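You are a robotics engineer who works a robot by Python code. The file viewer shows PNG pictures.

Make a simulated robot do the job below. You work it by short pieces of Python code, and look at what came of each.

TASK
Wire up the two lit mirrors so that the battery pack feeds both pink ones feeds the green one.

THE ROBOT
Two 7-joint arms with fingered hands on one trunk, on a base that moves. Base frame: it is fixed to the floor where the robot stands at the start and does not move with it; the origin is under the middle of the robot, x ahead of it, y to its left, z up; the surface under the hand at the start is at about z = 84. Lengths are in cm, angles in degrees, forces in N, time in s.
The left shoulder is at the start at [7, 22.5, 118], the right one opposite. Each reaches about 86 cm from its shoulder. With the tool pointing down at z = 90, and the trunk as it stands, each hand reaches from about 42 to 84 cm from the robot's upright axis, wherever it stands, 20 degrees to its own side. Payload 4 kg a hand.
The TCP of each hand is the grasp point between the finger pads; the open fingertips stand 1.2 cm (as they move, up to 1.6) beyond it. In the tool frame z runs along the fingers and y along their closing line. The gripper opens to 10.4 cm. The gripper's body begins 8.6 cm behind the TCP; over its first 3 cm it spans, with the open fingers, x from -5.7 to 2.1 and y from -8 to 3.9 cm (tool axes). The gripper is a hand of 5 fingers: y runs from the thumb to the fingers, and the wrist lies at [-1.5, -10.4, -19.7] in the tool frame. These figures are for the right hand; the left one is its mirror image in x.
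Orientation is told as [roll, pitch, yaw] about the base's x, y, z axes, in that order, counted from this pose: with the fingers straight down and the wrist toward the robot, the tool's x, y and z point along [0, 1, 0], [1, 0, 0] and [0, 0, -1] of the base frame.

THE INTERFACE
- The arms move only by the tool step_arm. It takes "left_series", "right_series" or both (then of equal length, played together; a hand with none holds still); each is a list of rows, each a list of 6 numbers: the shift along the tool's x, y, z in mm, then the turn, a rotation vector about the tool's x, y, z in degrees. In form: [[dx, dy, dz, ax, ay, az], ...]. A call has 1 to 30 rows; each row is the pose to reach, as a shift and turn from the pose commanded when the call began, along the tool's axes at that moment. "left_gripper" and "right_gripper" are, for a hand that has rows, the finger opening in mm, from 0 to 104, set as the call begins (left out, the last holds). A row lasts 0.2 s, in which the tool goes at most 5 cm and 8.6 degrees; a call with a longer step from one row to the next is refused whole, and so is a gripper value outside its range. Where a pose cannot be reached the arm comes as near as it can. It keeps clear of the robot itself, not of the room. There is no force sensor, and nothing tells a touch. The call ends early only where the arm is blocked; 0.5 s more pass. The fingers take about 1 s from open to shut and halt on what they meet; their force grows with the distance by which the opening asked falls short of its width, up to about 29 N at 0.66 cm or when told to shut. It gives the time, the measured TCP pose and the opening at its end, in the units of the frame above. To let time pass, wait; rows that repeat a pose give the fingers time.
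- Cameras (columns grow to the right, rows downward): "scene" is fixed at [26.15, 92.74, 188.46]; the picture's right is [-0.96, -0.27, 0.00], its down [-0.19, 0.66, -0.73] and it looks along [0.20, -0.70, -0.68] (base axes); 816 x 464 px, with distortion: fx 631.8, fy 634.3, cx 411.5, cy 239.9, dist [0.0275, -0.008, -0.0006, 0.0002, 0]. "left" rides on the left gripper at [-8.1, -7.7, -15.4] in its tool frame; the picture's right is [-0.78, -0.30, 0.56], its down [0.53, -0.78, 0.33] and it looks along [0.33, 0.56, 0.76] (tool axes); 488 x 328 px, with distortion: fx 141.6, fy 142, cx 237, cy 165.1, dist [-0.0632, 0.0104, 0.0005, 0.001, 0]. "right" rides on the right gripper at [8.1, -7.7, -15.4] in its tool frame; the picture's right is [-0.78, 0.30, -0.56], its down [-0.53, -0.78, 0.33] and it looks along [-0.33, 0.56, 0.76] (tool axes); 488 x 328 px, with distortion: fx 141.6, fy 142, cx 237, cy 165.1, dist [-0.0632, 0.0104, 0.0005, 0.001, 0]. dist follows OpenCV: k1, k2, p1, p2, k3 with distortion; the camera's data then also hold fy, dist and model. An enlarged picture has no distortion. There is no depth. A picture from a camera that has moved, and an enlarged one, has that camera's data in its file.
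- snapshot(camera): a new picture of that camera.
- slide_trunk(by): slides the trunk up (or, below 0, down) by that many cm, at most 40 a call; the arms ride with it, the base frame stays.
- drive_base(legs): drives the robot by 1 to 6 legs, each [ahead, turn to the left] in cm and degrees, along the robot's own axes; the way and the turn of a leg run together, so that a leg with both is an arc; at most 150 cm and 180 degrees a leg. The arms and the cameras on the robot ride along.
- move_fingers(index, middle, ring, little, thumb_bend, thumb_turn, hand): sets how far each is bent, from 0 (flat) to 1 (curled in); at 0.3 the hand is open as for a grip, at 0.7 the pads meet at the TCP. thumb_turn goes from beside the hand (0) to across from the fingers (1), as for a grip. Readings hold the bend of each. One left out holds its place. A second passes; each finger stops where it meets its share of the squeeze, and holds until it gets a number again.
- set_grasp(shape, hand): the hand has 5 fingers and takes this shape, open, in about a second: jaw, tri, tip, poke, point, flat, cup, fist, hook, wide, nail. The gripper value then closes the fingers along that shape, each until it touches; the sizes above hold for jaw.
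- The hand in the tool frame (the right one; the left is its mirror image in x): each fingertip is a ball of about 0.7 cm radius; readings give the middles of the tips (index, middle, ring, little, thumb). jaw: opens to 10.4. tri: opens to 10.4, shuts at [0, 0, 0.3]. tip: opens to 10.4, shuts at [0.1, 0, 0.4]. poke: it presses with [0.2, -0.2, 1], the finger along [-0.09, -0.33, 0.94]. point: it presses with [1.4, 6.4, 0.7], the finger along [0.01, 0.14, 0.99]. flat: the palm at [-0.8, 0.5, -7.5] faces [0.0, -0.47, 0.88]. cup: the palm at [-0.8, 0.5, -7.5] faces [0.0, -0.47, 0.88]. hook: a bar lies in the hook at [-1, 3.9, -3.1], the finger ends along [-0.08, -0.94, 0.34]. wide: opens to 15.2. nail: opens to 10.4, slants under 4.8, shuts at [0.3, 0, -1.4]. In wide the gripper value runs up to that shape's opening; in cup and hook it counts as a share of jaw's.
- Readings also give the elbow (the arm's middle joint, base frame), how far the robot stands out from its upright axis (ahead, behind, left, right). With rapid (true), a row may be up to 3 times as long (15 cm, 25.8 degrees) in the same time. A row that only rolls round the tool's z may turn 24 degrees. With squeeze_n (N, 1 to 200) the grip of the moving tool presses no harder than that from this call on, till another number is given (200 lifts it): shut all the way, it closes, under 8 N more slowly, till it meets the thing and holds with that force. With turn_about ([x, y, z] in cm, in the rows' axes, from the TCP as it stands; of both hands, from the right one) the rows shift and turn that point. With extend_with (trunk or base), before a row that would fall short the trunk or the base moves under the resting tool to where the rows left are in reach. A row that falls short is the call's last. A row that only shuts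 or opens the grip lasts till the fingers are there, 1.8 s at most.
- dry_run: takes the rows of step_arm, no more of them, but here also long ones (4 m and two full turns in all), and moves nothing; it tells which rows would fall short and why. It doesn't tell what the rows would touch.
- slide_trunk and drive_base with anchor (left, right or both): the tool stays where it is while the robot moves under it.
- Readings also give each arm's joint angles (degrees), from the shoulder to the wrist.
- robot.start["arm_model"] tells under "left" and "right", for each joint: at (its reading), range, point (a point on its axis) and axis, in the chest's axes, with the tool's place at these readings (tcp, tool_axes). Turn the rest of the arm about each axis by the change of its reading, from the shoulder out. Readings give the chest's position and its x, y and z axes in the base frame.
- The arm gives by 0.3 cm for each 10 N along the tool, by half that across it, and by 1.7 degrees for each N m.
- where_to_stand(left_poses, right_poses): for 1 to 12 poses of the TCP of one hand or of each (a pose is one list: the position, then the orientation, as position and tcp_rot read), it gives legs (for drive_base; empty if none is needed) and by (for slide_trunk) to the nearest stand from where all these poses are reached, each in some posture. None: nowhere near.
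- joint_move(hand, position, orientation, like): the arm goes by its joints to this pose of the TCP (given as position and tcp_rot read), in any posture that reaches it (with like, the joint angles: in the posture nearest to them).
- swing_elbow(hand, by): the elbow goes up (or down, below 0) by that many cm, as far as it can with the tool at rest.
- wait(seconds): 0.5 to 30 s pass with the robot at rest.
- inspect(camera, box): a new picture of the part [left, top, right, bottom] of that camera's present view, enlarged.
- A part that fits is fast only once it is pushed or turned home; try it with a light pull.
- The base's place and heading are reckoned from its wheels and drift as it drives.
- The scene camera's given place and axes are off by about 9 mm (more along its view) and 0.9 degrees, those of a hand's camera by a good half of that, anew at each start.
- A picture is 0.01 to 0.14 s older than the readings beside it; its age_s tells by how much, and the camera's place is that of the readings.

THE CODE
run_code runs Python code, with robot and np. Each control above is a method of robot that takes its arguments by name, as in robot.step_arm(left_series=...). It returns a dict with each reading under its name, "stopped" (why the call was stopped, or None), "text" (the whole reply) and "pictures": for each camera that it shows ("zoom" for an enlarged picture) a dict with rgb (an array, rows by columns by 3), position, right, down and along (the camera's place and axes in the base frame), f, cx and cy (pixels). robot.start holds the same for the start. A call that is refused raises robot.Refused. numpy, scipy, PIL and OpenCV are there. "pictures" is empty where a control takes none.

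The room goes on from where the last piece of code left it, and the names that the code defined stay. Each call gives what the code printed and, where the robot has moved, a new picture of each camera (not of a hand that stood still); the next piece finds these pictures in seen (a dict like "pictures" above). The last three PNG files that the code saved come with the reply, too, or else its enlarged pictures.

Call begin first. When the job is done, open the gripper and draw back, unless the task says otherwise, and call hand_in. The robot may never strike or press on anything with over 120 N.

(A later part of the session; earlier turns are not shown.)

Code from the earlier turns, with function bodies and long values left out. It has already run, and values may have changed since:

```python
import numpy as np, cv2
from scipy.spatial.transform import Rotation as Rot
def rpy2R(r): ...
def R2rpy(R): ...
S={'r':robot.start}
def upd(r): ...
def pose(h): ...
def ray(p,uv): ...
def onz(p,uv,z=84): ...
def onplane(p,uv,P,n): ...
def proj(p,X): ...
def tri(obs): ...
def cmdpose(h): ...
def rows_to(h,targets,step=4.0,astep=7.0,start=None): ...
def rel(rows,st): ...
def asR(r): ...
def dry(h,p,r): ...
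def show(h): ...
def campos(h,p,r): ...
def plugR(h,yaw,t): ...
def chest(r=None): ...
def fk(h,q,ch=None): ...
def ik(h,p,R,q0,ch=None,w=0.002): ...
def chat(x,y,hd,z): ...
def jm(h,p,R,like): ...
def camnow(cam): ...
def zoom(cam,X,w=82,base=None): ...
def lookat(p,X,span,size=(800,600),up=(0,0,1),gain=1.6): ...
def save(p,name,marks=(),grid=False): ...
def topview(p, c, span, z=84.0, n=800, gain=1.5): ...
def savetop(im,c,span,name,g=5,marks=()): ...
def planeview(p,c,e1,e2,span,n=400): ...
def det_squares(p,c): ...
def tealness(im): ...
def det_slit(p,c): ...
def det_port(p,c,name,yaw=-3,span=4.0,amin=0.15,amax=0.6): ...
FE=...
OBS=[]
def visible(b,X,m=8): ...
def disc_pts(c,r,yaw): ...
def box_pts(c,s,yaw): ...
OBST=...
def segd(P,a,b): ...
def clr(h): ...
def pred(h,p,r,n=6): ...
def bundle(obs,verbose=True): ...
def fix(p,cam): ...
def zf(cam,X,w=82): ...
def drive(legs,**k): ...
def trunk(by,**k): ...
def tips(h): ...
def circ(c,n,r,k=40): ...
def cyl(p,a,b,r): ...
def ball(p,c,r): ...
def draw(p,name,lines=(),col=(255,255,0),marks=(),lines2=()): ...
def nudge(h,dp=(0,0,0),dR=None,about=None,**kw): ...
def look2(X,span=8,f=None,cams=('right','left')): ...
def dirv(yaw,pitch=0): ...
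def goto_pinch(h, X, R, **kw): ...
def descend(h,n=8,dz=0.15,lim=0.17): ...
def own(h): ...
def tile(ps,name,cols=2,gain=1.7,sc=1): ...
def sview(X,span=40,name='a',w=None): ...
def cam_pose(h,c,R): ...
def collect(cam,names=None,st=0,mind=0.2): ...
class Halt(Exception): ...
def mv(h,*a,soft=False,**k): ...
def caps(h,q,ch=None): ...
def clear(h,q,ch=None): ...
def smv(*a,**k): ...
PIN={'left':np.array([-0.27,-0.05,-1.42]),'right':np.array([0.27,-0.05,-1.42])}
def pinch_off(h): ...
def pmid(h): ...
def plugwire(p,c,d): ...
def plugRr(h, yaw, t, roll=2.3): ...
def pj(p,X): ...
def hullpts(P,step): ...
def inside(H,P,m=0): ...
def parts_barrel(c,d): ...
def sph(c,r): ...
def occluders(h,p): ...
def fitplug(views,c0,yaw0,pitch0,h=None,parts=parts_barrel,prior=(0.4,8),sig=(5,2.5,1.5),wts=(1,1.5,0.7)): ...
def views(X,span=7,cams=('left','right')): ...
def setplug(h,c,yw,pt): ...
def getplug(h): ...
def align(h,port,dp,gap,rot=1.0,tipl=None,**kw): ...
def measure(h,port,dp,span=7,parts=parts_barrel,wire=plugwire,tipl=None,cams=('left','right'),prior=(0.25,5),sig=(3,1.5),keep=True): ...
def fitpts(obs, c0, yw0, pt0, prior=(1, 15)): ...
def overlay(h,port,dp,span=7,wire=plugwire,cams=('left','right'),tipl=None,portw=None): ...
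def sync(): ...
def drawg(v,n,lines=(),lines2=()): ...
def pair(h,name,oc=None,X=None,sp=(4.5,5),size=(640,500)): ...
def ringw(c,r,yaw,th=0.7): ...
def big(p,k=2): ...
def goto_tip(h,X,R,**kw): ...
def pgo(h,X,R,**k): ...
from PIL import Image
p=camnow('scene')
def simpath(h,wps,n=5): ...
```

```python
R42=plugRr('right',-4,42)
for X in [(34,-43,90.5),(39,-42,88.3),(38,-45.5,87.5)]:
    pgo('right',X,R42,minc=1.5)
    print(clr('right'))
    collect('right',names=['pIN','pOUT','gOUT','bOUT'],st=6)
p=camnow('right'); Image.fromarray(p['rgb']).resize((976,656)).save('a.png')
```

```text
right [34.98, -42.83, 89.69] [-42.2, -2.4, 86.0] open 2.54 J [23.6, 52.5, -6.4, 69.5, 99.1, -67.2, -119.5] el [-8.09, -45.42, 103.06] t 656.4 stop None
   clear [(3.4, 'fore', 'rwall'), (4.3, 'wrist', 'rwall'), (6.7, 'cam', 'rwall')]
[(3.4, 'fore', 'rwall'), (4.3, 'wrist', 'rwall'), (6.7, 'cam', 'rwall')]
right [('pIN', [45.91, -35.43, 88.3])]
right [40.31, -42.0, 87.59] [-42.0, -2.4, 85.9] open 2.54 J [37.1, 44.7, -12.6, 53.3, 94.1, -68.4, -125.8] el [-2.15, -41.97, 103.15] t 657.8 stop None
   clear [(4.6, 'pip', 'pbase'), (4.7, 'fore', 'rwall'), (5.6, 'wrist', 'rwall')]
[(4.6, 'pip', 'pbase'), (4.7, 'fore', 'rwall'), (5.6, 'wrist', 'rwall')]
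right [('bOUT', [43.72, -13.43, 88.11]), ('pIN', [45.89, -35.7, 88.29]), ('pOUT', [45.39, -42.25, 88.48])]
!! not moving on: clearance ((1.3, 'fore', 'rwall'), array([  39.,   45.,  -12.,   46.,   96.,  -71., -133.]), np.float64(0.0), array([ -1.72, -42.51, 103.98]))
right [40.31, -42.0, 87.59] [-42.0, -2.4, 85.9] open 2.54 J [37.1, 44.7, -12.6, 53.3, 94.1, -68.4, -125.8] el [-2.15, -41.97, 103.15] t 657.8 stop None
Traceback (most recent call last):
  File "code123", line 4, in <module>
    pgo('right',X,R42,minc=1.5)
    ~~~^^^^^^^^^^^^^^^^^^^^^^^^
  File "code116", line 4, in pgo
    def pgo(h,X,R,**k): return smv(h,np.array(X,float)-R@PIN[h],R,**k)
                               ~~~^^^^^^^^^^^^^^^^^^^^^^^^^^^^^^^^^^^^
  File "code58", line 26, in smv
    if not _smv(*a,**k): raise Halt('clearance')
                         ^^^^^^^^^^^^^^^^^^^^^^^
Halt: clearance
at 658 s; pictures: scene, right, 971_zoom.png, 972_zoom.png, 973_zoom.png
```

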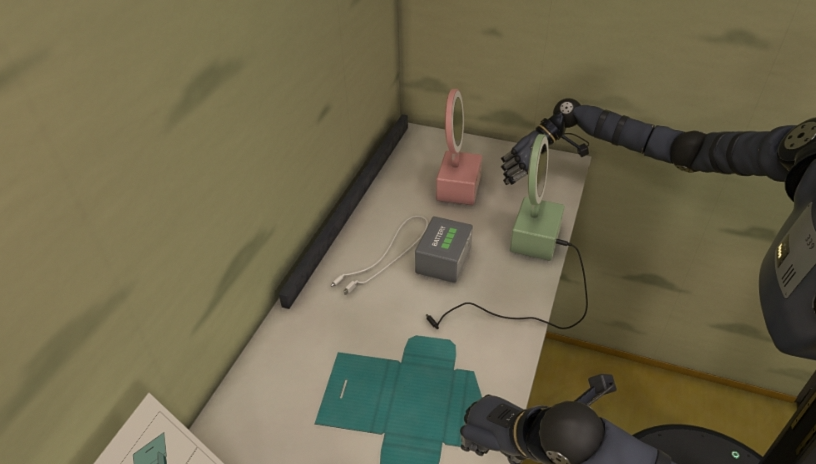

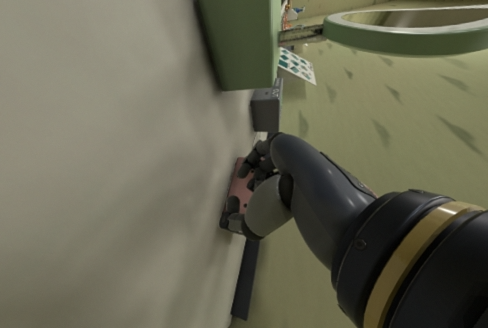

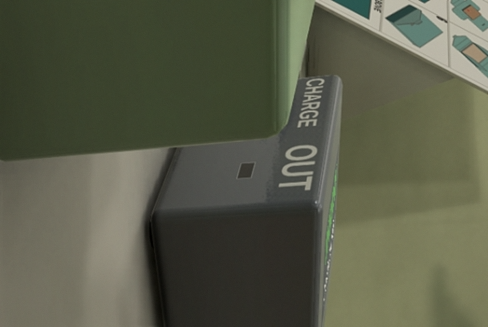

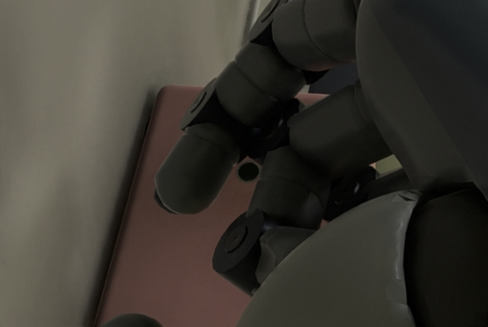

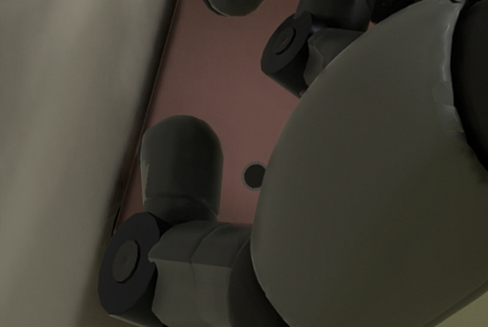

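```python
for X,t,yw in [((41,-42,89.5),42,-4),((41,-41,88.5),25,-4),((41.5,-42,88.5),8,-4),((39,-43,88.5),20,-25)]:
    try:
        pgo('right',X,plugRr('right',yw,t),minc=1.5)
    except Halt as e:
        print('halt',e); continue
    collect('right',names=['pIN','pOUT'],st=6)
PT=bundle(OBS,verbose=False)
for k,v in PT.items():
    if k[0]==6: print(k,np.round(v,2))
```

```text
right [42.02, -41.83, 88.56] [-42.0, -2.4, 85.9] open 2.54 J [42.8, 42.8, -14.4, 47.8, 92.4, -69.7, -126.8] el [0.03, -41.28, 104.07] t 658.6 stop None
   clear [(3.5, 'pip', 'pbase'), (4.1, 'thumb', 'pbase'), (4.1, 'tips', 'pbase')]
right []
right [41.79, -40.83, 87.31] [-25.1, -2.3, 86.1] open 2.54 J [60.2, 36.9, -23.9, 25.4, 84.5, -80.8, -123.0] el [6.09, -38.26, 109.21] t 660.3 stop None
   clear [(1.6, 'pip', 'pbase'), (2.9, 'knuck', 'pbase'), (3.6, 'thumb', 'pbase')]
right []
!! not moving on: clearance ((1.3, 'pip', 'pbase'), array([  71.,   32.,  -26.,    7.,   77.,  -84., -126.]), np.float64(1.47), array([  9.44, -35.92, 113.5 ]))
right [41.79, -40.83, 87.31] [-25.1, -2.3, 86.1] open 2.54 J [60.2, 36.9, -23.9, 25.4, 84.5, -80.8, -123.0] el [6.09, -38.26, 109.21] t 660.3 stop None
halt clearance
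right [39.63, -42.99, 87.38] [-20.2, -2.3, 64.9] open 2.54 J [44.9, 44.8, -19.9, 50.8, 82.7, -70.1, -91.4] el [0.35, -41.75, 105.32] t 662.0 stop None
   clear [(2.0, 'pip', 'pbase'), (3.1, 'knuck', 'pbase'), (4.9, 'tips', 'pbase')]
right []
(6, 'pIN') [ 48.58 -34.05  87.61]
at 662 s; pictures: scene, right, 983_zoom.png, 987_zoom.png, 988_zoom.png
```

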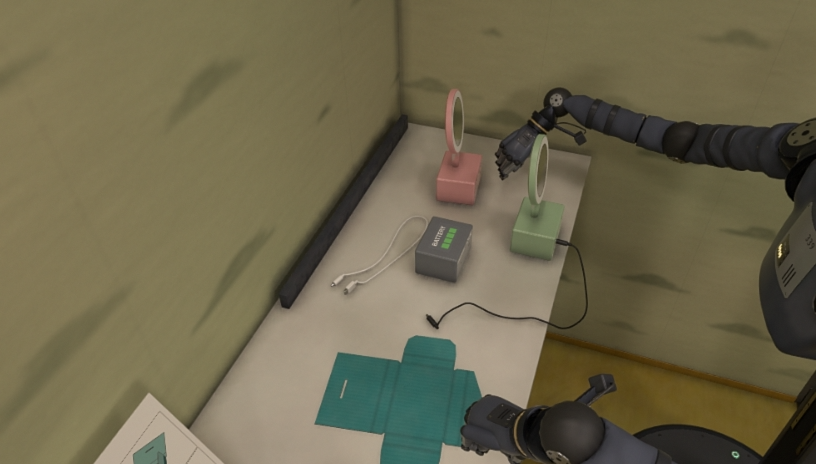

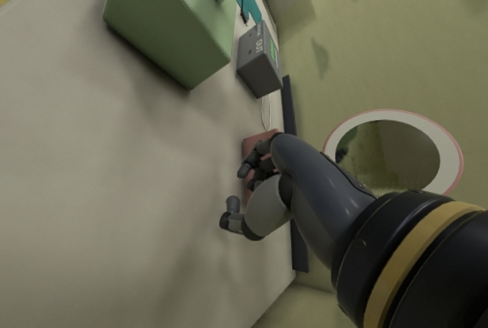

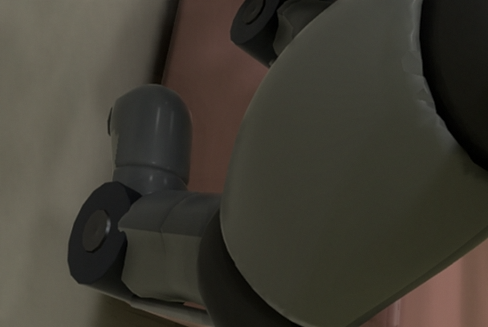

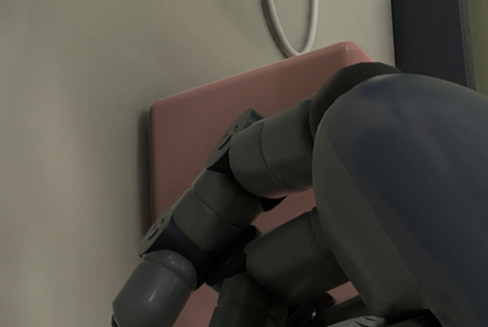

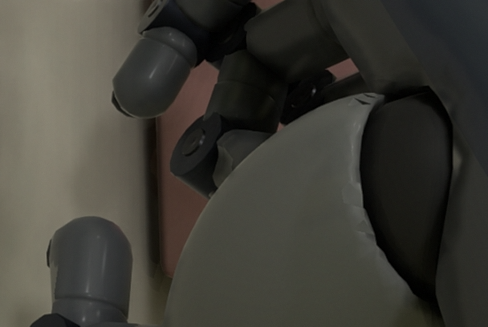

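```python
for X,t,yw in [((38,-42.5,95),35,-4),((40,-42,96),48,-4),((38,-43,93),42,-22),((33,-42,93),42,-4)]:
    try:
        pgo('right',X,plugRr('right',yw,t),minc=1.5)
    except Halt as e:
        print('halt',e); continue
    collect('right',names=['pIN','pOUT'],st=6)
PT=bundle(OBS,verbose=False)
for k,v in PT.items():
    if k[0]==6: print(k,np.round(v,2))
```

```text
right [39.09, -42.26, 94.07] [-35.2, -2.5, 86.1] open 2.54 J [44.1, 49.0, -16.4, 57.2, 92.9, -77.1, -113.1] el [-1.17, -43.97, 106.42] t 663.9 stop None
   clear [(4.4, 'fore', 'rwall'), (5.3, 'wrist', 'rwall'), (6.6, 'knuck', 'gring')]
right [('pIN', [45.9, -35.54, 88.48]), ('pOUT', [45.39, -42.13, 88.99])]
right [41.45, -41.91, 95.41] [-48.0, -2.3, 86.2] open 2.54 J [38.4, 48.0, -10.8, 62.0, 94.9, -68.2, -120.8] el [-2.07, -43.43, 104.44] t 664.6 stop None
   clear [(5.0, 'fore', 'rwall'), (5.9, 'wrist', 'rwall'), (6.2, 'tips', 'pbase')]
right [('pIN', [45.9, -35.51, 88.34]), ('pOUT', [45.4, -42.06, 88.8])]
right [38.9, -43.14, 92.23] [-41.8, -2.5, 68.3] open 2.54 J [26.8, 53.0, -11.5, 75.8, 85.8, -53.0, -94.7] el [-6.88, -45.08, 103.84] t 666.9 stop None
   clear [(6.3, 'tips', 'pbase'), (7.1, 'pip', 'pbase'), (7.2, 'knuck', 'gring')]
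right [('pIN', [45.91, -35.35, 88.21]), ('pOUT', [45.41, -41.76, 88.55])]
right [33.93, -41.84, 92.29] [-42.2, -2.4, 86.0] open 2.54 J [20.9, 55.8, -5.8, 76.4, 100.3, -65.7, -114.2] el [-9.35, -46.47, 104.44] t 668.7 stop None
   clear [(4.5, 'fore', 'rwall'), (5.4, 'wrist', 'rwall'), (5.6, 'knuck', 'gring')]
right [('pIN', [45.91, -35.42, 88.33])]
(6, 'pIN') [ 46.45 -35.19  88.1 ]
(6, 'pOUT') [ 46.86 -41.62  88.08]
at 669 s; pictures: scene, right, 1003_zoom.png, 1007_zoom.png, 1008_zoom.png
```

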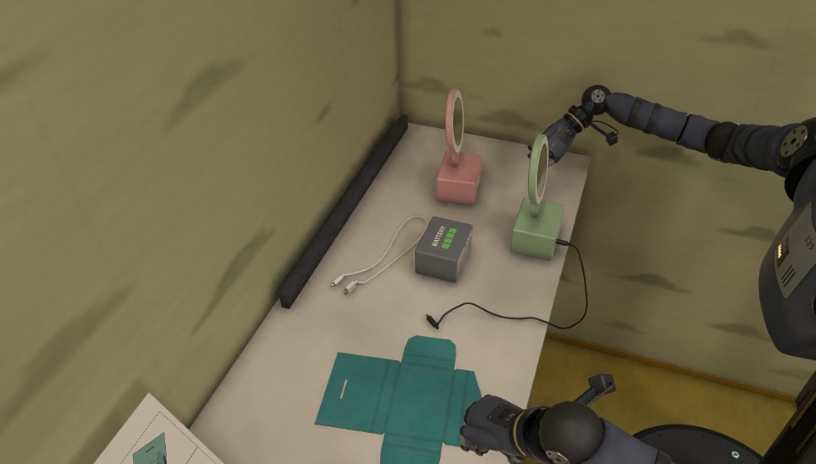

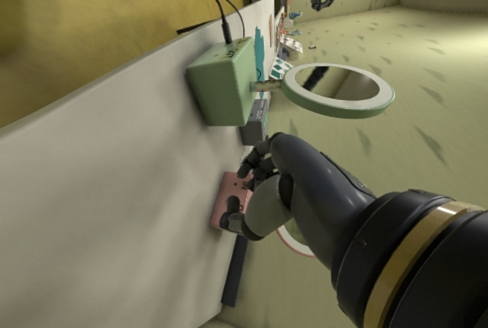

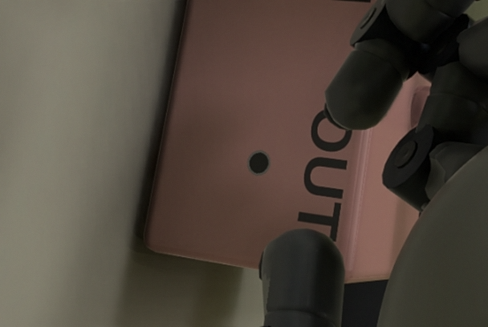

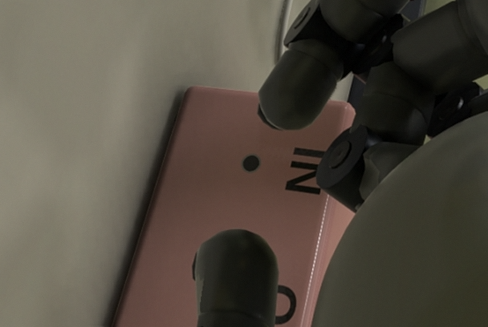

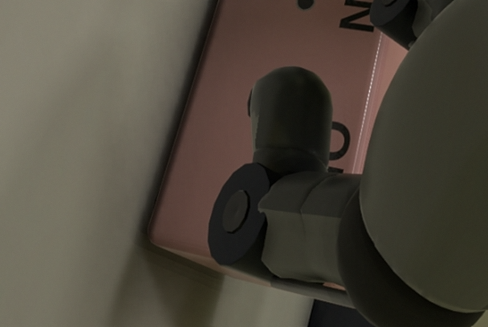

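```python
pgo('right',(37,-42.5,97),plugRr('right',-4,35),minc=1.5)
collect('right',names=['pIN','pOUT'],st=6)
z=zf('right',np.array([46.7,-38.5,87]),w=100)
im=topview(z,(47,-39),20,z=84.25); savetop(im,(47,-39),20,'a',g=2)
zs=zf('scene',np.array([50,-38.5,90]),w=136)
im=topview(zs,(50,-39),24,z=91.7); savetop(im,(50,-39),24,'b',g=2)
Image.fromarray(z['rgb']).resize((976,656)).save('c.png')
```

```text
right [37.99, -42.6, 95.98] [-35.1, -2.5, 86.2] open 2.54 J [43.0, 51.9, -16.2, 61.5, 94.7, -77.8, -110.1] el [-2.29, -44.62, 106.67] t 669.5 stop None
   clear [(4.2, 'fore', 'rwall'), (5.1, 'wrist', 'rwall'), (5.7, 'knuck', 'gring')]
right [('pIN', [45.9, -35.56, 88.55]), ('pOUT', [45.39, -42.13, 89.1])]
at 669 s; pictures: scene, right, a.png, b.png, c.png
```

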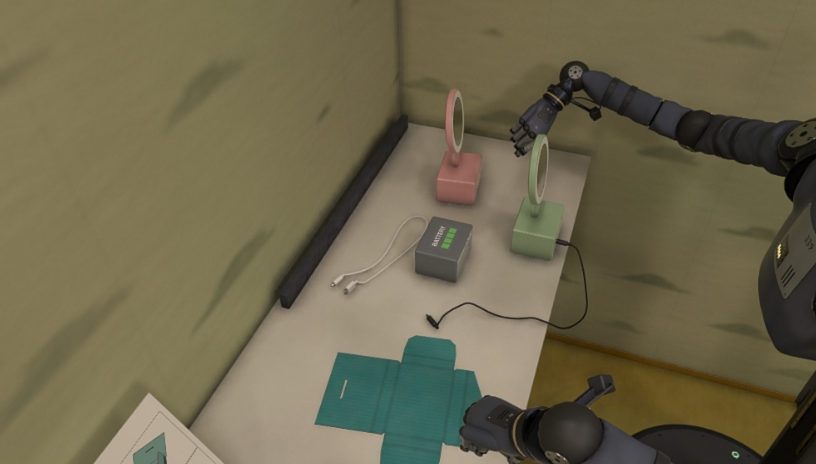

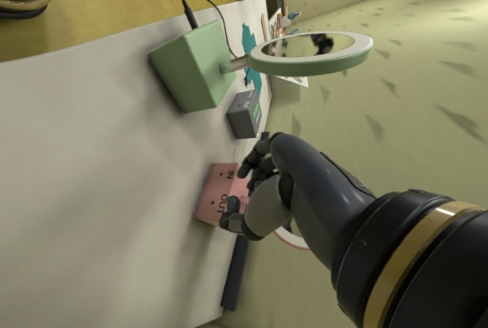

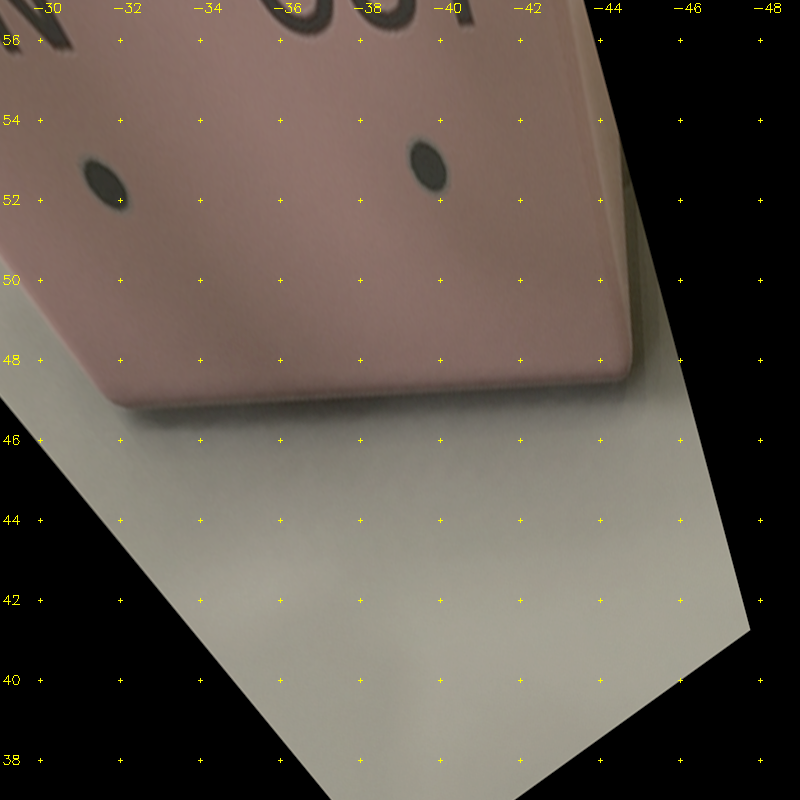

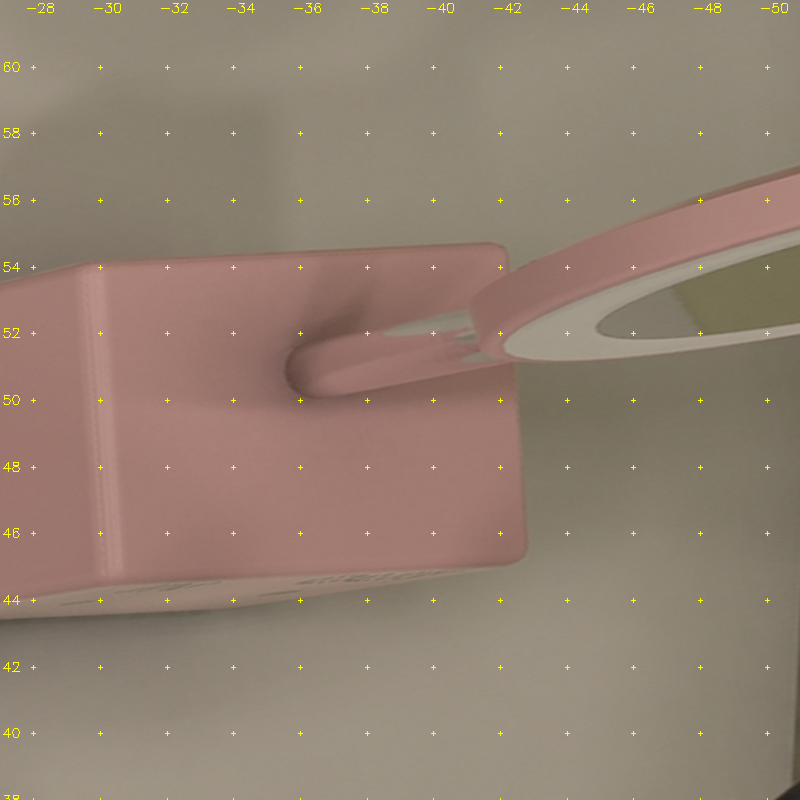

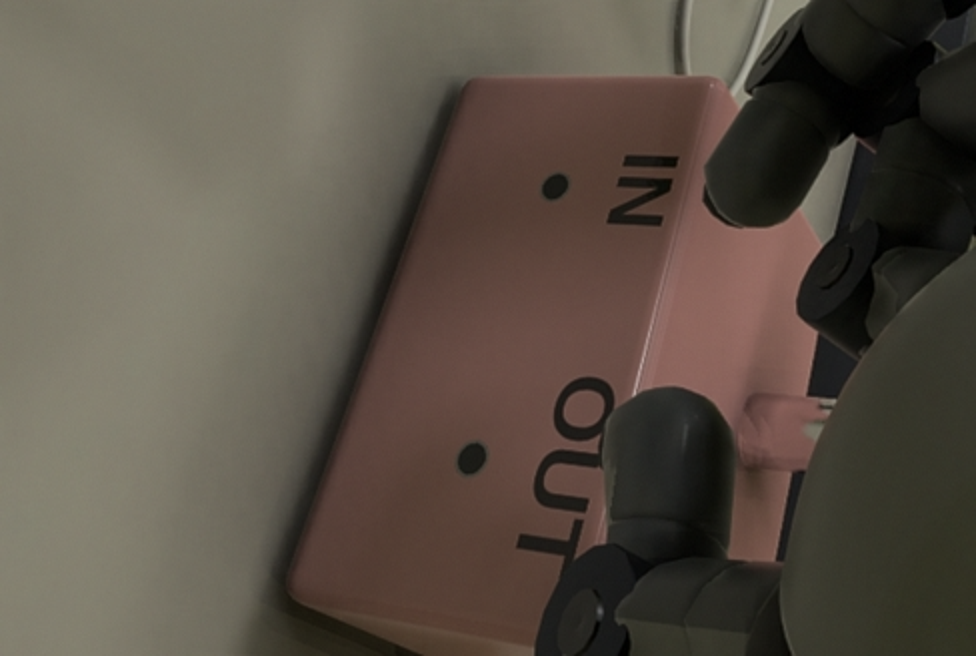

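```python
PT=bundle(OBS,verbose=False)
pOUT=PT[(6,'pOUT')].copy(); pIN=PT[(6,'pIN')].copy(); print(pOUT,pIN)
FE['pOUT']=pOUT; FE['pIN']=pIN
old=OBST['pbase']; print(old.mean(0),OBST['pring'].mean(0))
def rotz(a): a=np.radians(a); return np.array([[np.cos(a),-np.sin(a),0],[np.sin(a),np.cos(a),0],[0,0,1]])
c0=old.mean(0); c1=(pOUT+pIN)/2+5*dirv(3.4); c1[2]=c0[2]
for k in ('pbase','pring'): OBST[k]=(OBST[k]-c0)@rotz(7.4).T+c1
print(OBST['pbase'].mean(0),OBST['pring'].mean(0))
Rp=plugRr('right',3.4,42)
simpath('right',[((38,-42,90),Rp),(pOUT-1.9*dirv(3.4),Rp),(pIN-4*dirv(3.4),Rp),(pIN-1.9*dirv(3.4),Rp)])
```

```text
[ 46.93 -41.61  88.06] [ 46.54 -35.15  88.07]
[ 50.7 -39.2  87.9] [ 52.4 -39.  104. ]
[ 51.72 -38.08  87.9 ] [ 53.38 -37.66 104.  ]
(38, -42, 90) worst 3.5 ('fore', 'rwall') q [  41.   46.  -15.   50.   97.  -76. -132.] err 0.0 elbow [ -1.3 -42.5 104.6]
[ 45.03 -41.72  88.06] worst 1.3 ('pip', 'pbase') q [  67.   33.  -20.    7.   89.  -76. -152.] err 1.23 elbow [  8.5 -36.3 111.5]
[ 42.54 -35.39  88.07] worst 1.1 ('pip', 'pbase') q [  45.   37.  -17.   46.   90.  -72. -130.] err 0.37 elbow [  2.5 -38.3 103.5]
[ 44.64 -35.26  88.07] worst 0.5 ('pip', 'pbase') q [  52.   34.  -18.   35.   89.  -72. -135.] err 0.0 elbow [  5.1 -36.8 105.4]
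at 669 s; pictures: none, as the robot has not moved
```

```python
print([ (j['at'],j['range']) for j in robot.start['arm_model']['right']['joints']] if 'joints' in robot.start['arm_model']['right'] else robot.start['arm_model']['right'].keys())
for X,yw,t in [((30,-41,96),-8,38),((22,-39,96),-10,38),((19,-32,97),-10,38),((19,-16,97),-10,38),((26,-6,96),-20,38),((38,6,94),-42,42)]:
    pgo('right',X,plugRr('right',yw,t),minc=2.5)
```

```text
dict_keys(['at', 'range', 'point', 'axis', 'slides', 'tcp', 'tool_axes'])
right [31.05, -40.82, 95.09] [-38.0, -2.4, 82.3] open 2.54 J [14.5, 61.7, -2.3, 87.3, 100.1, -63.9, -100.8] el [-12.03, -48.53, 106.14] t 671.7 stop None
   clear [(3.6, 'knuck', 'gring'), (4.5, 'upper', 'rwall'), (4.8, 'pip', 'gring')]
right [22.97, -38.81, 95.14] [-38.1, -2.4, 79.9] open 2.54 J [-19.0, 63.7, 23.1, 106.9, 100.5, -56.8, -94.2] el [-20.65, -49.2, 107.32] t 674.2 stop None
   clear [(2.7, 'upper', 'rwall'), (4.2, 'fore', 'rwall'), (6.1, 'knuck', 'gring')]
right [19.63, -31.98, 96.09] [-38.1, -2.2, 79.9] open 2.54 J [-25.5, 61.5, 26.0, 122.5, 90.3, -53.4, -79.8] el [-22.61, -48.75, 106.67] t 675.7 stop None
   clear [(3.0, 'upper', 'rwall'), (4.5, 'fore', 'rwall'), (6.4, 'tips', 'gbase')]
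right [19.87, -15.88, 96.14] [-38.0, -2.2, 79.9] open 2.54 J [8.3, 55.9, -16.1, 136.7, 54.2, -57.8, -41.8] el [-13.14, -46.24, 102.35] t 678.8 stop None
   clear [(6.2, 'upper', 'rwall'), (7.1, 'tips', 'gbase'), (7.7, 'fore', 'rwall')]
right [26.84, -6.16, 95.15] [-38.3, -2.6, 70.1] open 2.54 J [26.4, 28.9, -34.9, 125.1, 26.9, -73.5, -29.8] el [-3.51, -34.26, 95.54] t 680.7 stop None
   clear [(8.1, 'wrist', 'gring'), (8.5, 'tips', 'gbase'), (8.8, 'thumb', 'gbase')]
right [38.53, 5.11, 93.32] [-41.9, -2.4, 48.1] open 2.54 J [42.4, 1.6, -48.7, 88.3, -4.7, -74.3, -9.3] el [4.85, -18.58, 97.68] t 683.7 stop None
   clear [(10.7, 'tips', 'bat'), (11.5, 'thumb', 'bat'), (11.8, 'knuck', 'table')]
at 684 s; pictures: scene, right
```

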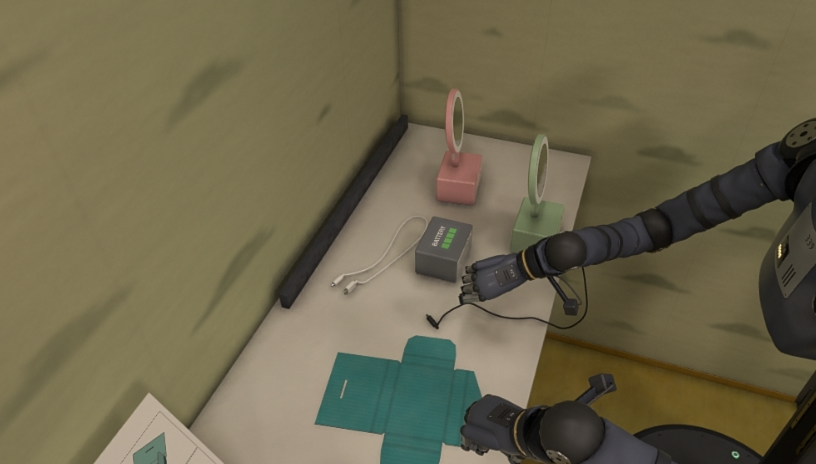

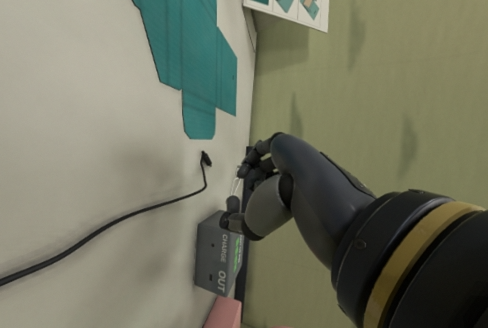

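```python
print(robot.start['arm_model']['right']['range'])
C=np.array([46.5,7.7,84.75])
vs=views(C,span=9)
for v,n in zip(vs,'ab'):
    im=topview(v,(45.5,6.5),10,z=84.75); savetop(im,(45.5,6.5),10,n,g=1)
zs=zf('scene',C,w=136); im=topview(zs,(44.5,7.5),10,z=84.75); savetop(im,(44.5,7.5),10,'c',g=1)
```

```text
[[-66.0, 170.0], [-23.0, 147.0], [-147.0, 147.0], [2.0, 144.0], [-164.0, 164.0], [-115.0, 115.0], [-172.0, 172.0]]
at 684 s; pictures: a.png, b.png, c.png
```

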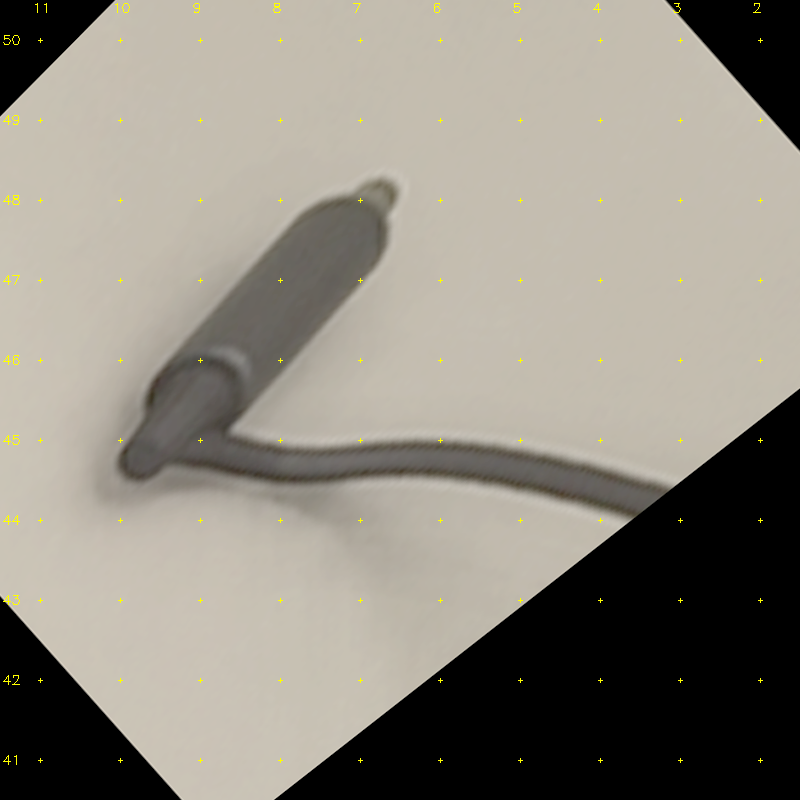

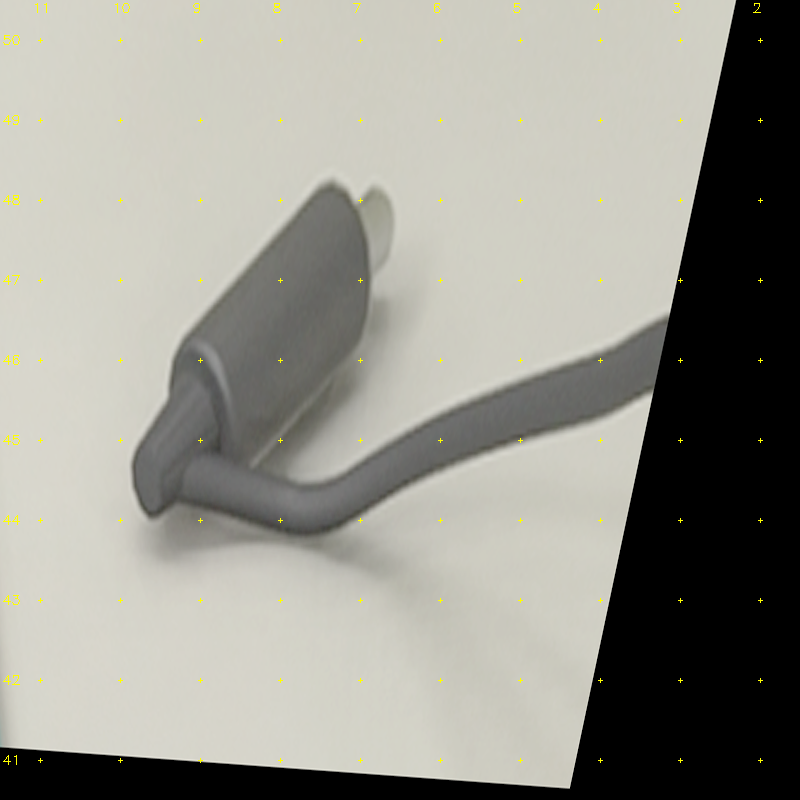

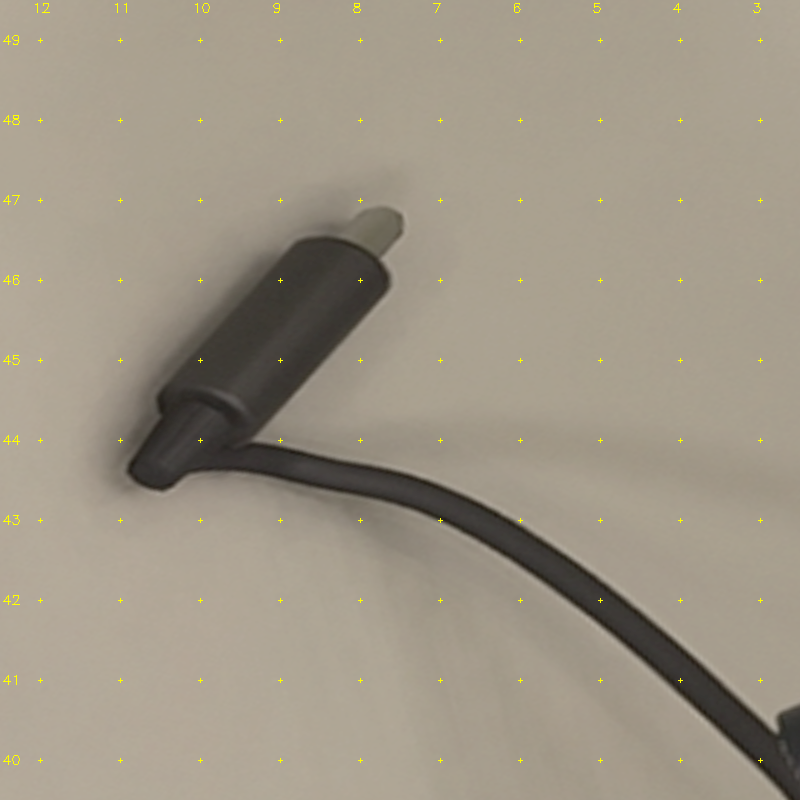

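```python
r=fitplug(vs,np.array([46.45,8.1,84.75]),-42,0); print(r)
import cv2
from scipy.optimize import minimize
vs2=views(np.array([44,4.5,85.3]),span=16)
def darkmap(v):
    g=cv2.GaussianBlur(v['rgb'].astype(np.float32).mean(2),(0,0),2.0); return g
from scipy.ndimage import map_coordinates
G=[darkmap(v) for v in vs2]
def score(P):
    s=0
    for v,g in zip(vs2,G):
        uv=np.array([proj(v,p) for p in P])[:,:2]
        s=s+map_coordinates(g,[uv[:,1],uv[:,0]],order=1,mode='constant',cval=255)/np.median(g)
    return s
for y in (8.5,8,7,6,5,4,3,2,1):
    P=np.array([(x,y,z) for x in np.arange(36,45.3,0.07) for z in np.arange(84.3,87.5,0.07)])
    s=score(P); m=s<s.min()+0.04; c=P[m].mean(0); rel=c-np.array([46.12,8.4,84.2])
    print(y,np.round(c,2),round(s.min(),2),'along',round(rel@dirv(-42),2),'right',round(rel@dirv(-132),2),'h',round(rel[2],2))
print(tips('right')-pose('right')[0]); print((tips('right')-pose('right')[0])@pose('right')[1])
tile(vs2,'a')
```

```text
(array([46.57,  8.09, 84.58]), np.float64(-42.092179615669465), np.float64(-0.1240044375166356), np.float64(111.86953231567666))
Traceback (most recent call last):
  File "code130", line 18, in <module>
    s=score(P); m=s<s.min()+0.04; c=P[m].mean(0); rel=c-np.array([46.12,8.4,84.2])
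  File "code130", line 14, in score
    s=s+map_coordinates(g,[uv[:,1],uv[:,0]],order=1,mode='constant',cval=255)/np.median(g)
                           ~~^^^^^
IndexError: index 1 is out of bounds for axis 1 with size 1
at 684 s; pictures: 1041_zoom.png, 1043_zoom.png
```

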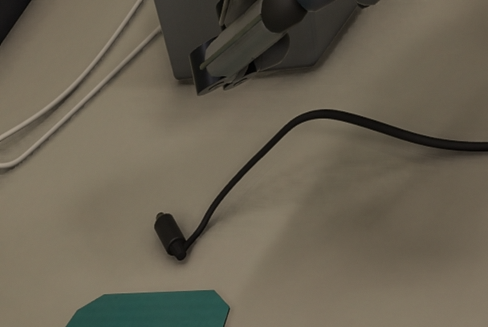

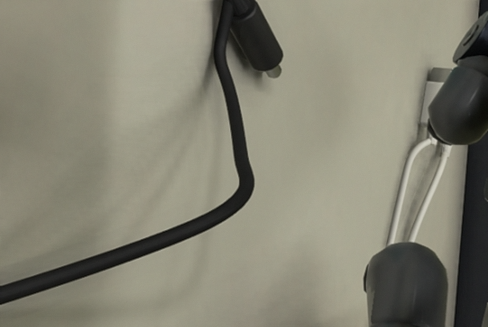

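```python
def score(P):
    s=0
    for v,g in zip(vs2,G):
        uv=np.asarray(proj(v,P)).reshape(-1,2)
        s=s+map_coordinates(g,[uv[:,1],uv[:,0]],order=1,mode='constant',cval=255)/np.median(g)
    return s
for y in (8.5,8,7,6,5,4,3,2,1):
    P=np.array([(x,y,z) for x in np.arange(36,45.3,0.07) for z in np.arange(84.3,88.5,0.07)])
    s=score(P); m=s<s.min()+0.04; c=P[m].mean(0); rel=c-np.array([46.22,8.39,84.1])
    print(y,np.round(c,2),round(s.min(),2),'along',round(rel@dirv(-42),2),'right',round(rel@dirv(-132),2),'h',round(rel[2],2))
T=tips('right')-pmid('right'); print(np.round(np.c_[T@dirv(-42),T@dirv(-132),T[:,2]],2))
```

```text
8.5 [44.38  8.5  85.05] 0.61 along -1.44 right 1.15 h 0.95
8 [43.64  8.   85.98] 0.73 along -1.66 right 2.02 h 1.88
7 [44.89  7.   84.35] 0.75 along -0.06 right 1.92 h 0.25
6 [44.36  6.   85.11] 0.76 along 0.21 right 3.02 h 1.01
5 [42.82  5.   86.36] 0.75 along -0.26 right 4.79 h 2.26
4 [40.28  4.   87.73] 0.71 along -1.47 right 7.24 h 3.63
3 [37.06  3.   86.25] 0.69 along -3.2 right 10.13 h 2.15
2 [44.05  2.   84.45] 0.74 along 2.66 right 6.2 h 0.35
1 [37.45  1.   84.36] 0.33 along -1.58 right 11.36 h 0.27
[[ 0.18 -1.98  0.03]
 [-1.34  0.48  3.24]
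 [-0.59  0.87  4.88]
 [-0.25  0.98  6.08]
 [-0.05  2.06  0.04]]
at 684 s; pictures: none, as the robot has not moved
```

```python
d2=dirv(-42.1); C2=np.array([46.55,8.09,84.7]); PP=C2-0.45*d2
Rg=plugRr('right',-42.1,42)
X=PP+1.9*d2
pgo('right',(X[0],X[1],89),Rg,minc=1.5)
mv('right',cmdpose('right')[0],Rg,grip=21,quiet=True)
goto_pinch('right',(X[0],X[1],86.3),Rg,step=0.8)
print(pmid('right'),X)
vs=views(C2,span=8); tile(vs,'a',sc=1.5)
```

```text
Traceback (most recent call last):
  File "code58", line 26, in smv
    if not _smv(*a,**k): raise Halt('clearance')
           ~~~~^^^^^^^^
  File "code24", line 40, in smv
    mv(h,pi,Ri,quiet=True,**kw)
    ~~^^^^^^^^^^^^^^^^^^^^^^^^^
  File "code58", line 4, in mv
    x=_mv(h,*a,**k)
  File "code4", line 37, in mv
    a={h+'_series':rel(ch,cmdpose(h))}
                   ~~~^^^^^^^^^^^^^^^
TypeError: 'numpy.ndarray' object is not callable
at 684 s; pictures: none, as the robot has not moved
```

```python
import linecache,re,ast
defs={}
for k in sorted([k for k in linecache.cache if re.fullmatch(r'code\d+',k)],key=lambda s:int(s[4:])):
    src=''.join(linecache.cache[k][2])
    try: tr=ast.parse(src)
    except: continue
    for n in tr.body:
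        if isinstance(n,ast.FunctionDef): defs[n.name]=(k,ast.get_source_segment(src,n))
bad=[n for n in defs if not callable(globals().get(n))]
print(bad)
for n in bad: print(defs[n])
print([ (n,defs[n][0]) for n in ('score','darkmap','rotz','simpath') ])
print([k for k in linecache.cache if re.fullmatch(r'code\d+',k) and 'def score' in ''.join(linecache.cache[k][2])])
```

```text
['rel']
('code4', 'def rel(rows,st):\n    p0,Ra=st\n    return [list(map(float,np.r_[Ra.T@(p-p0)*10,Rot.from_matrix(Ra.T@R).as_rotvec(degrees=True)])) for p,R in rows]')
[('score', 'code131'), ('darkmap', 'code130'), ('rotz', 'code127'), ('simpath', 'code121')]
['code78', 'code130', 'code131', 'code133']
at 684 s; pictures: none, as the robot has not moved
```

```python
exec(defs['rel'][1])
src78=''.join(linecache.cache['code78'][2]); print([l for l in src78.split('\n') if 'score' in l])
X=PP+1.9*d2
pgo('right',(X[0],X[1],89),Rg,minc=1.5)
mv('right',cmdpose('right')[0],Rg,grip=21,quiet=True)
goto_pinch('right',(X[0],X[1],86.3),Rg,step=0.8)
print(pmid('right'),X)
vs=views(C2,span=8); tile(vs,'a',sc=1.5)
```

```text
['        def score(x):', "        r=minimize(score,x,method='Nelder-Mead',options=dict(initial_simplex=sx,maxfev=260,xatol=0.004,fatol=0.01)); x=r.x"]
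right [48.24, 6.49, 88.17] [-42.0, -2.0, 48.0] open 2.54 J [56.5, -3.3, -59.2, 53.5, 3.0, -52.3, -0.9] el [9.87, -15.35, 103.5] t 685.4 stop None
   clear [(6.6, 'knuck', 'table'), (7.6, 'cam', 'table'), (7.7, 'thumb', 'bat')]
right [48.69, 6.33, 85.36] [-42.0, -2.3, 48.1] open 2.01 J [59.0, -3.3, -68.2, 47.7, 6.0, -47.1, 6.0] el [10.32, -15.0, 104.7] t 687.5 stop None
[47.78  7.04 86.23] [47.63  7.12 84.7 ]
at 688 s; pictures: scene, right, a.png
```

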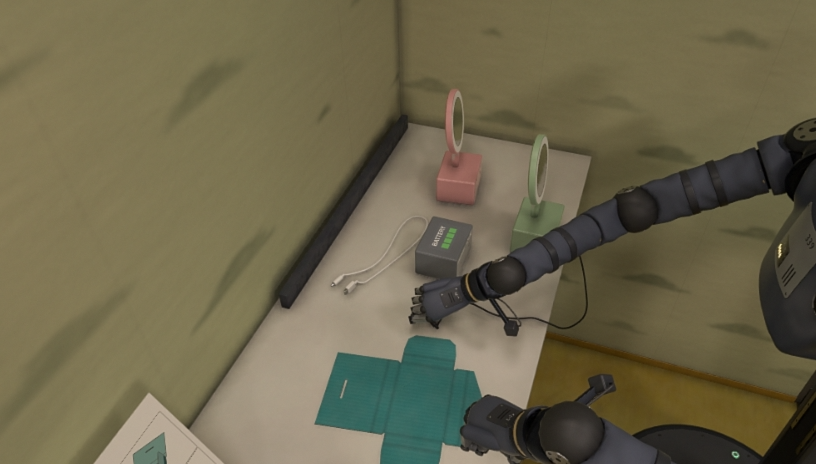

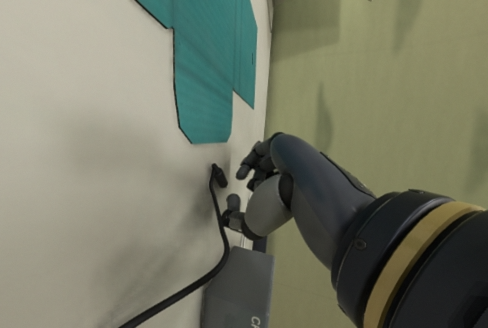

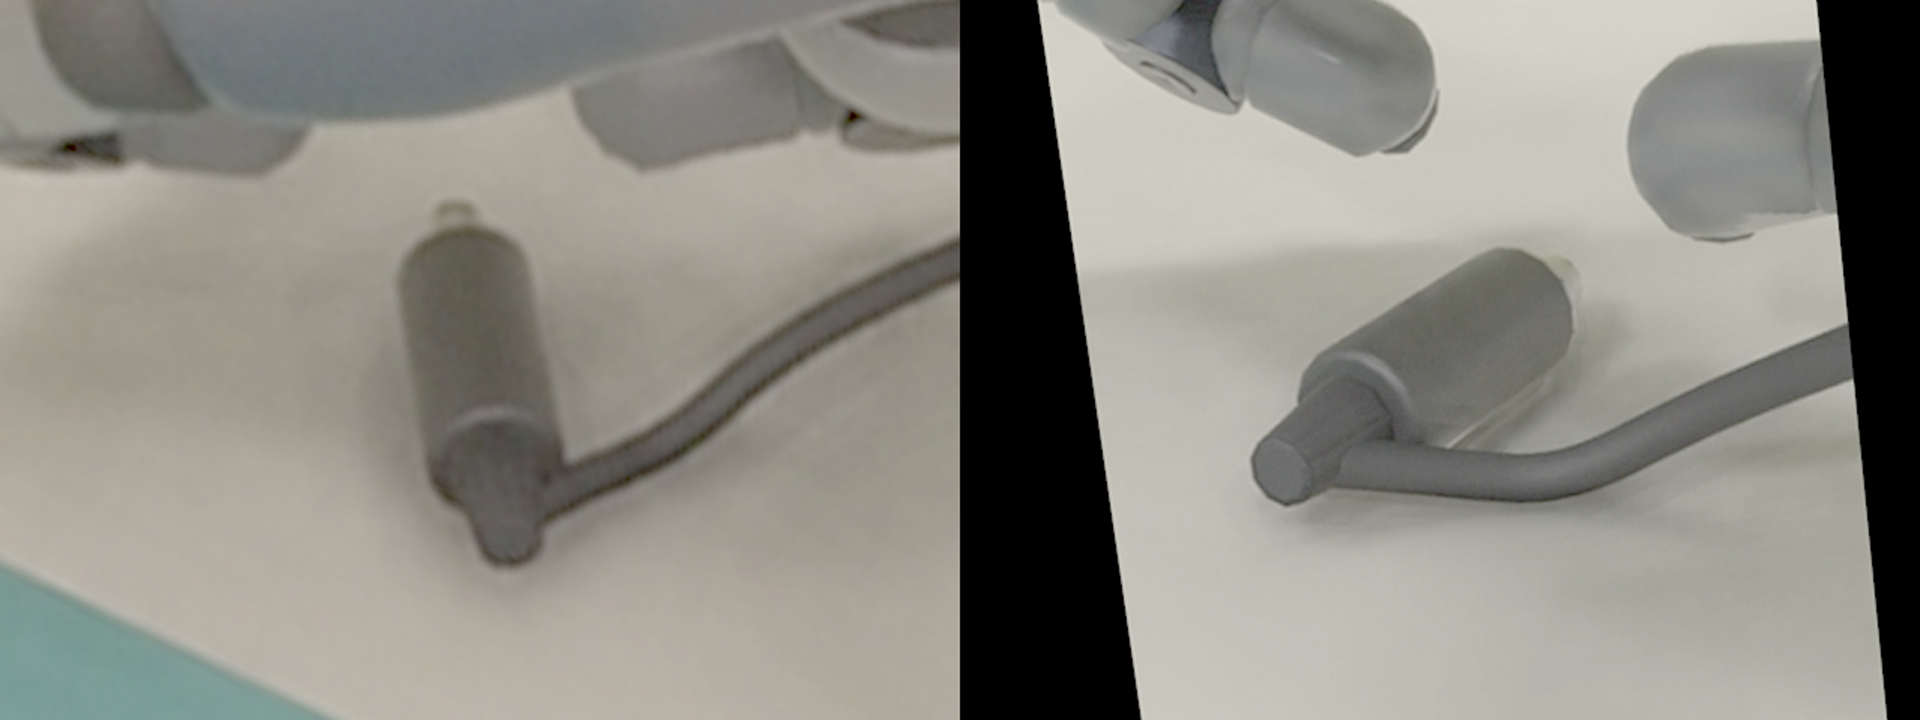

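```python
goto_pinch('right',(X[0],X[1],85.35),Rg,step=0.4)
descend('right',n=7)
print(pmid('right'))
vs=views(C2,span=8); tile(vs,'a',sc=1.2)
```

```text
right [48.51, 6.63, 84.67] [-42.1, -2.3, 48.1] open 2.01 J [61.1, -2.8, -74.8, 46.8, 9.0, -46.0, 10.6] el [10.72, -15.47, 105.38] t 688.7 stop None
84.5 [48.51  6.63 84.67] [48.88  8.68 85.51 46.48  6.03 85.64] 0.0
84.35 [48.59  6.55 84.55] [48.96  8.6  85.38 46.56  5.95 85.52] 0.03
84.2 [48.6   6.55 84.39] [48.97  8.6  85.22 46.57  5.95 85.36] 0.02
84.05 [48.6   6.65 84.31] [48.97  8.7  85.15 46.57  6.05 85.28] 0.09
83.9 [48.52  6.44 83.95] [48.89  8.49 84.78 46.49  5.85 84.92] -0.12
83.75 [48.51  6.7  84.04] [48.88  8.75 84.87 46.48  6.1  85.01] 0.12
83.6 [48.37  6.7  83.87] [48.73  8.75 84.71 46.33  5.99 84.9 ] 0.1
[47.45  7.4  84.74]
at 692 s; pictures: scene, right, a.png
```

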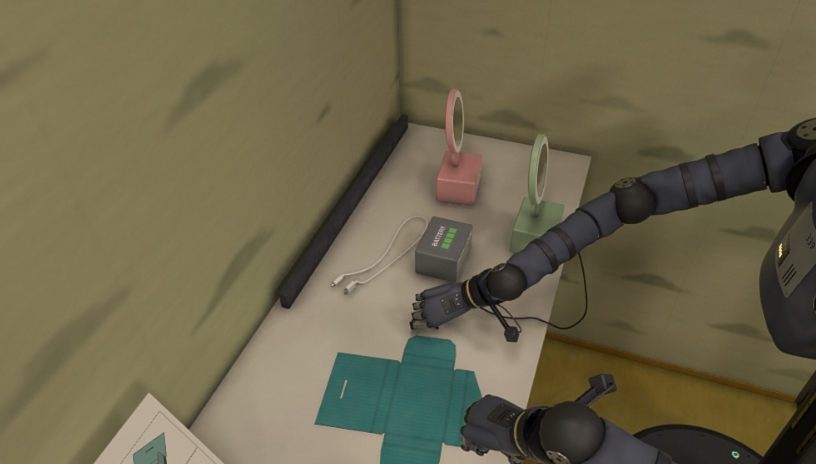

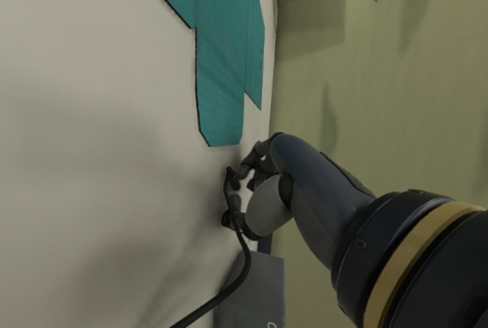

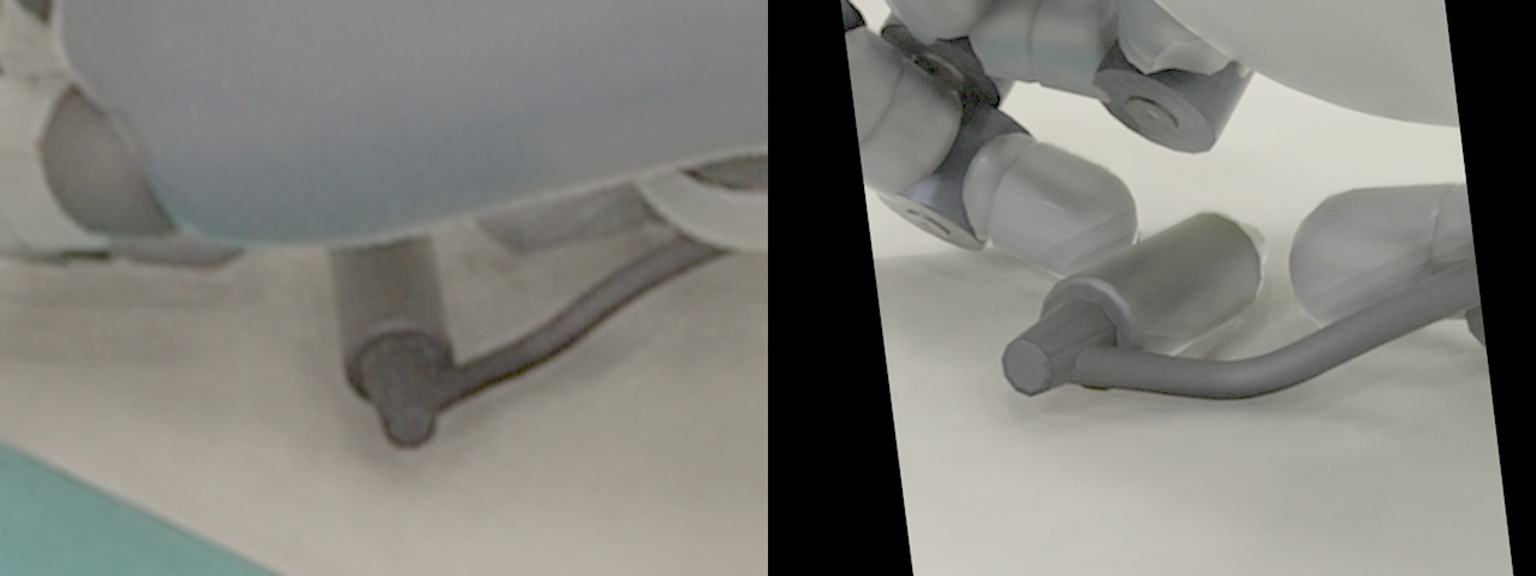

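```python
nudge('right',[0,0,0.2],quiet=True); print(pmid('right'))
nudge('right',-0.7*d2,step=0.3,quiet=True); print(pmid('right'),(pmid('right')-PP)@d2,(pmid('right')-PP)@dirv(-132))
v1=views(C2,span=8)
nudge('right',-0.5*d2,step=0.3,quiet=True); print(pmid('right'),(pmid('right')-PP)@d2,(pmid('right')-PP)@dirv(-132))
v2=views(C2,span=8); tile(v1+v2,'a',sc=1.0)
```

```text
[47.53  7.35 84.93]
[47.    7.7  84.95] 1.0460457831517298 -0.004705498013875678
[46.64  8.13 84.97] 0.4906510342482248 -0.08337075467996642
at 694 s; pictures: scene, right, a.png
```

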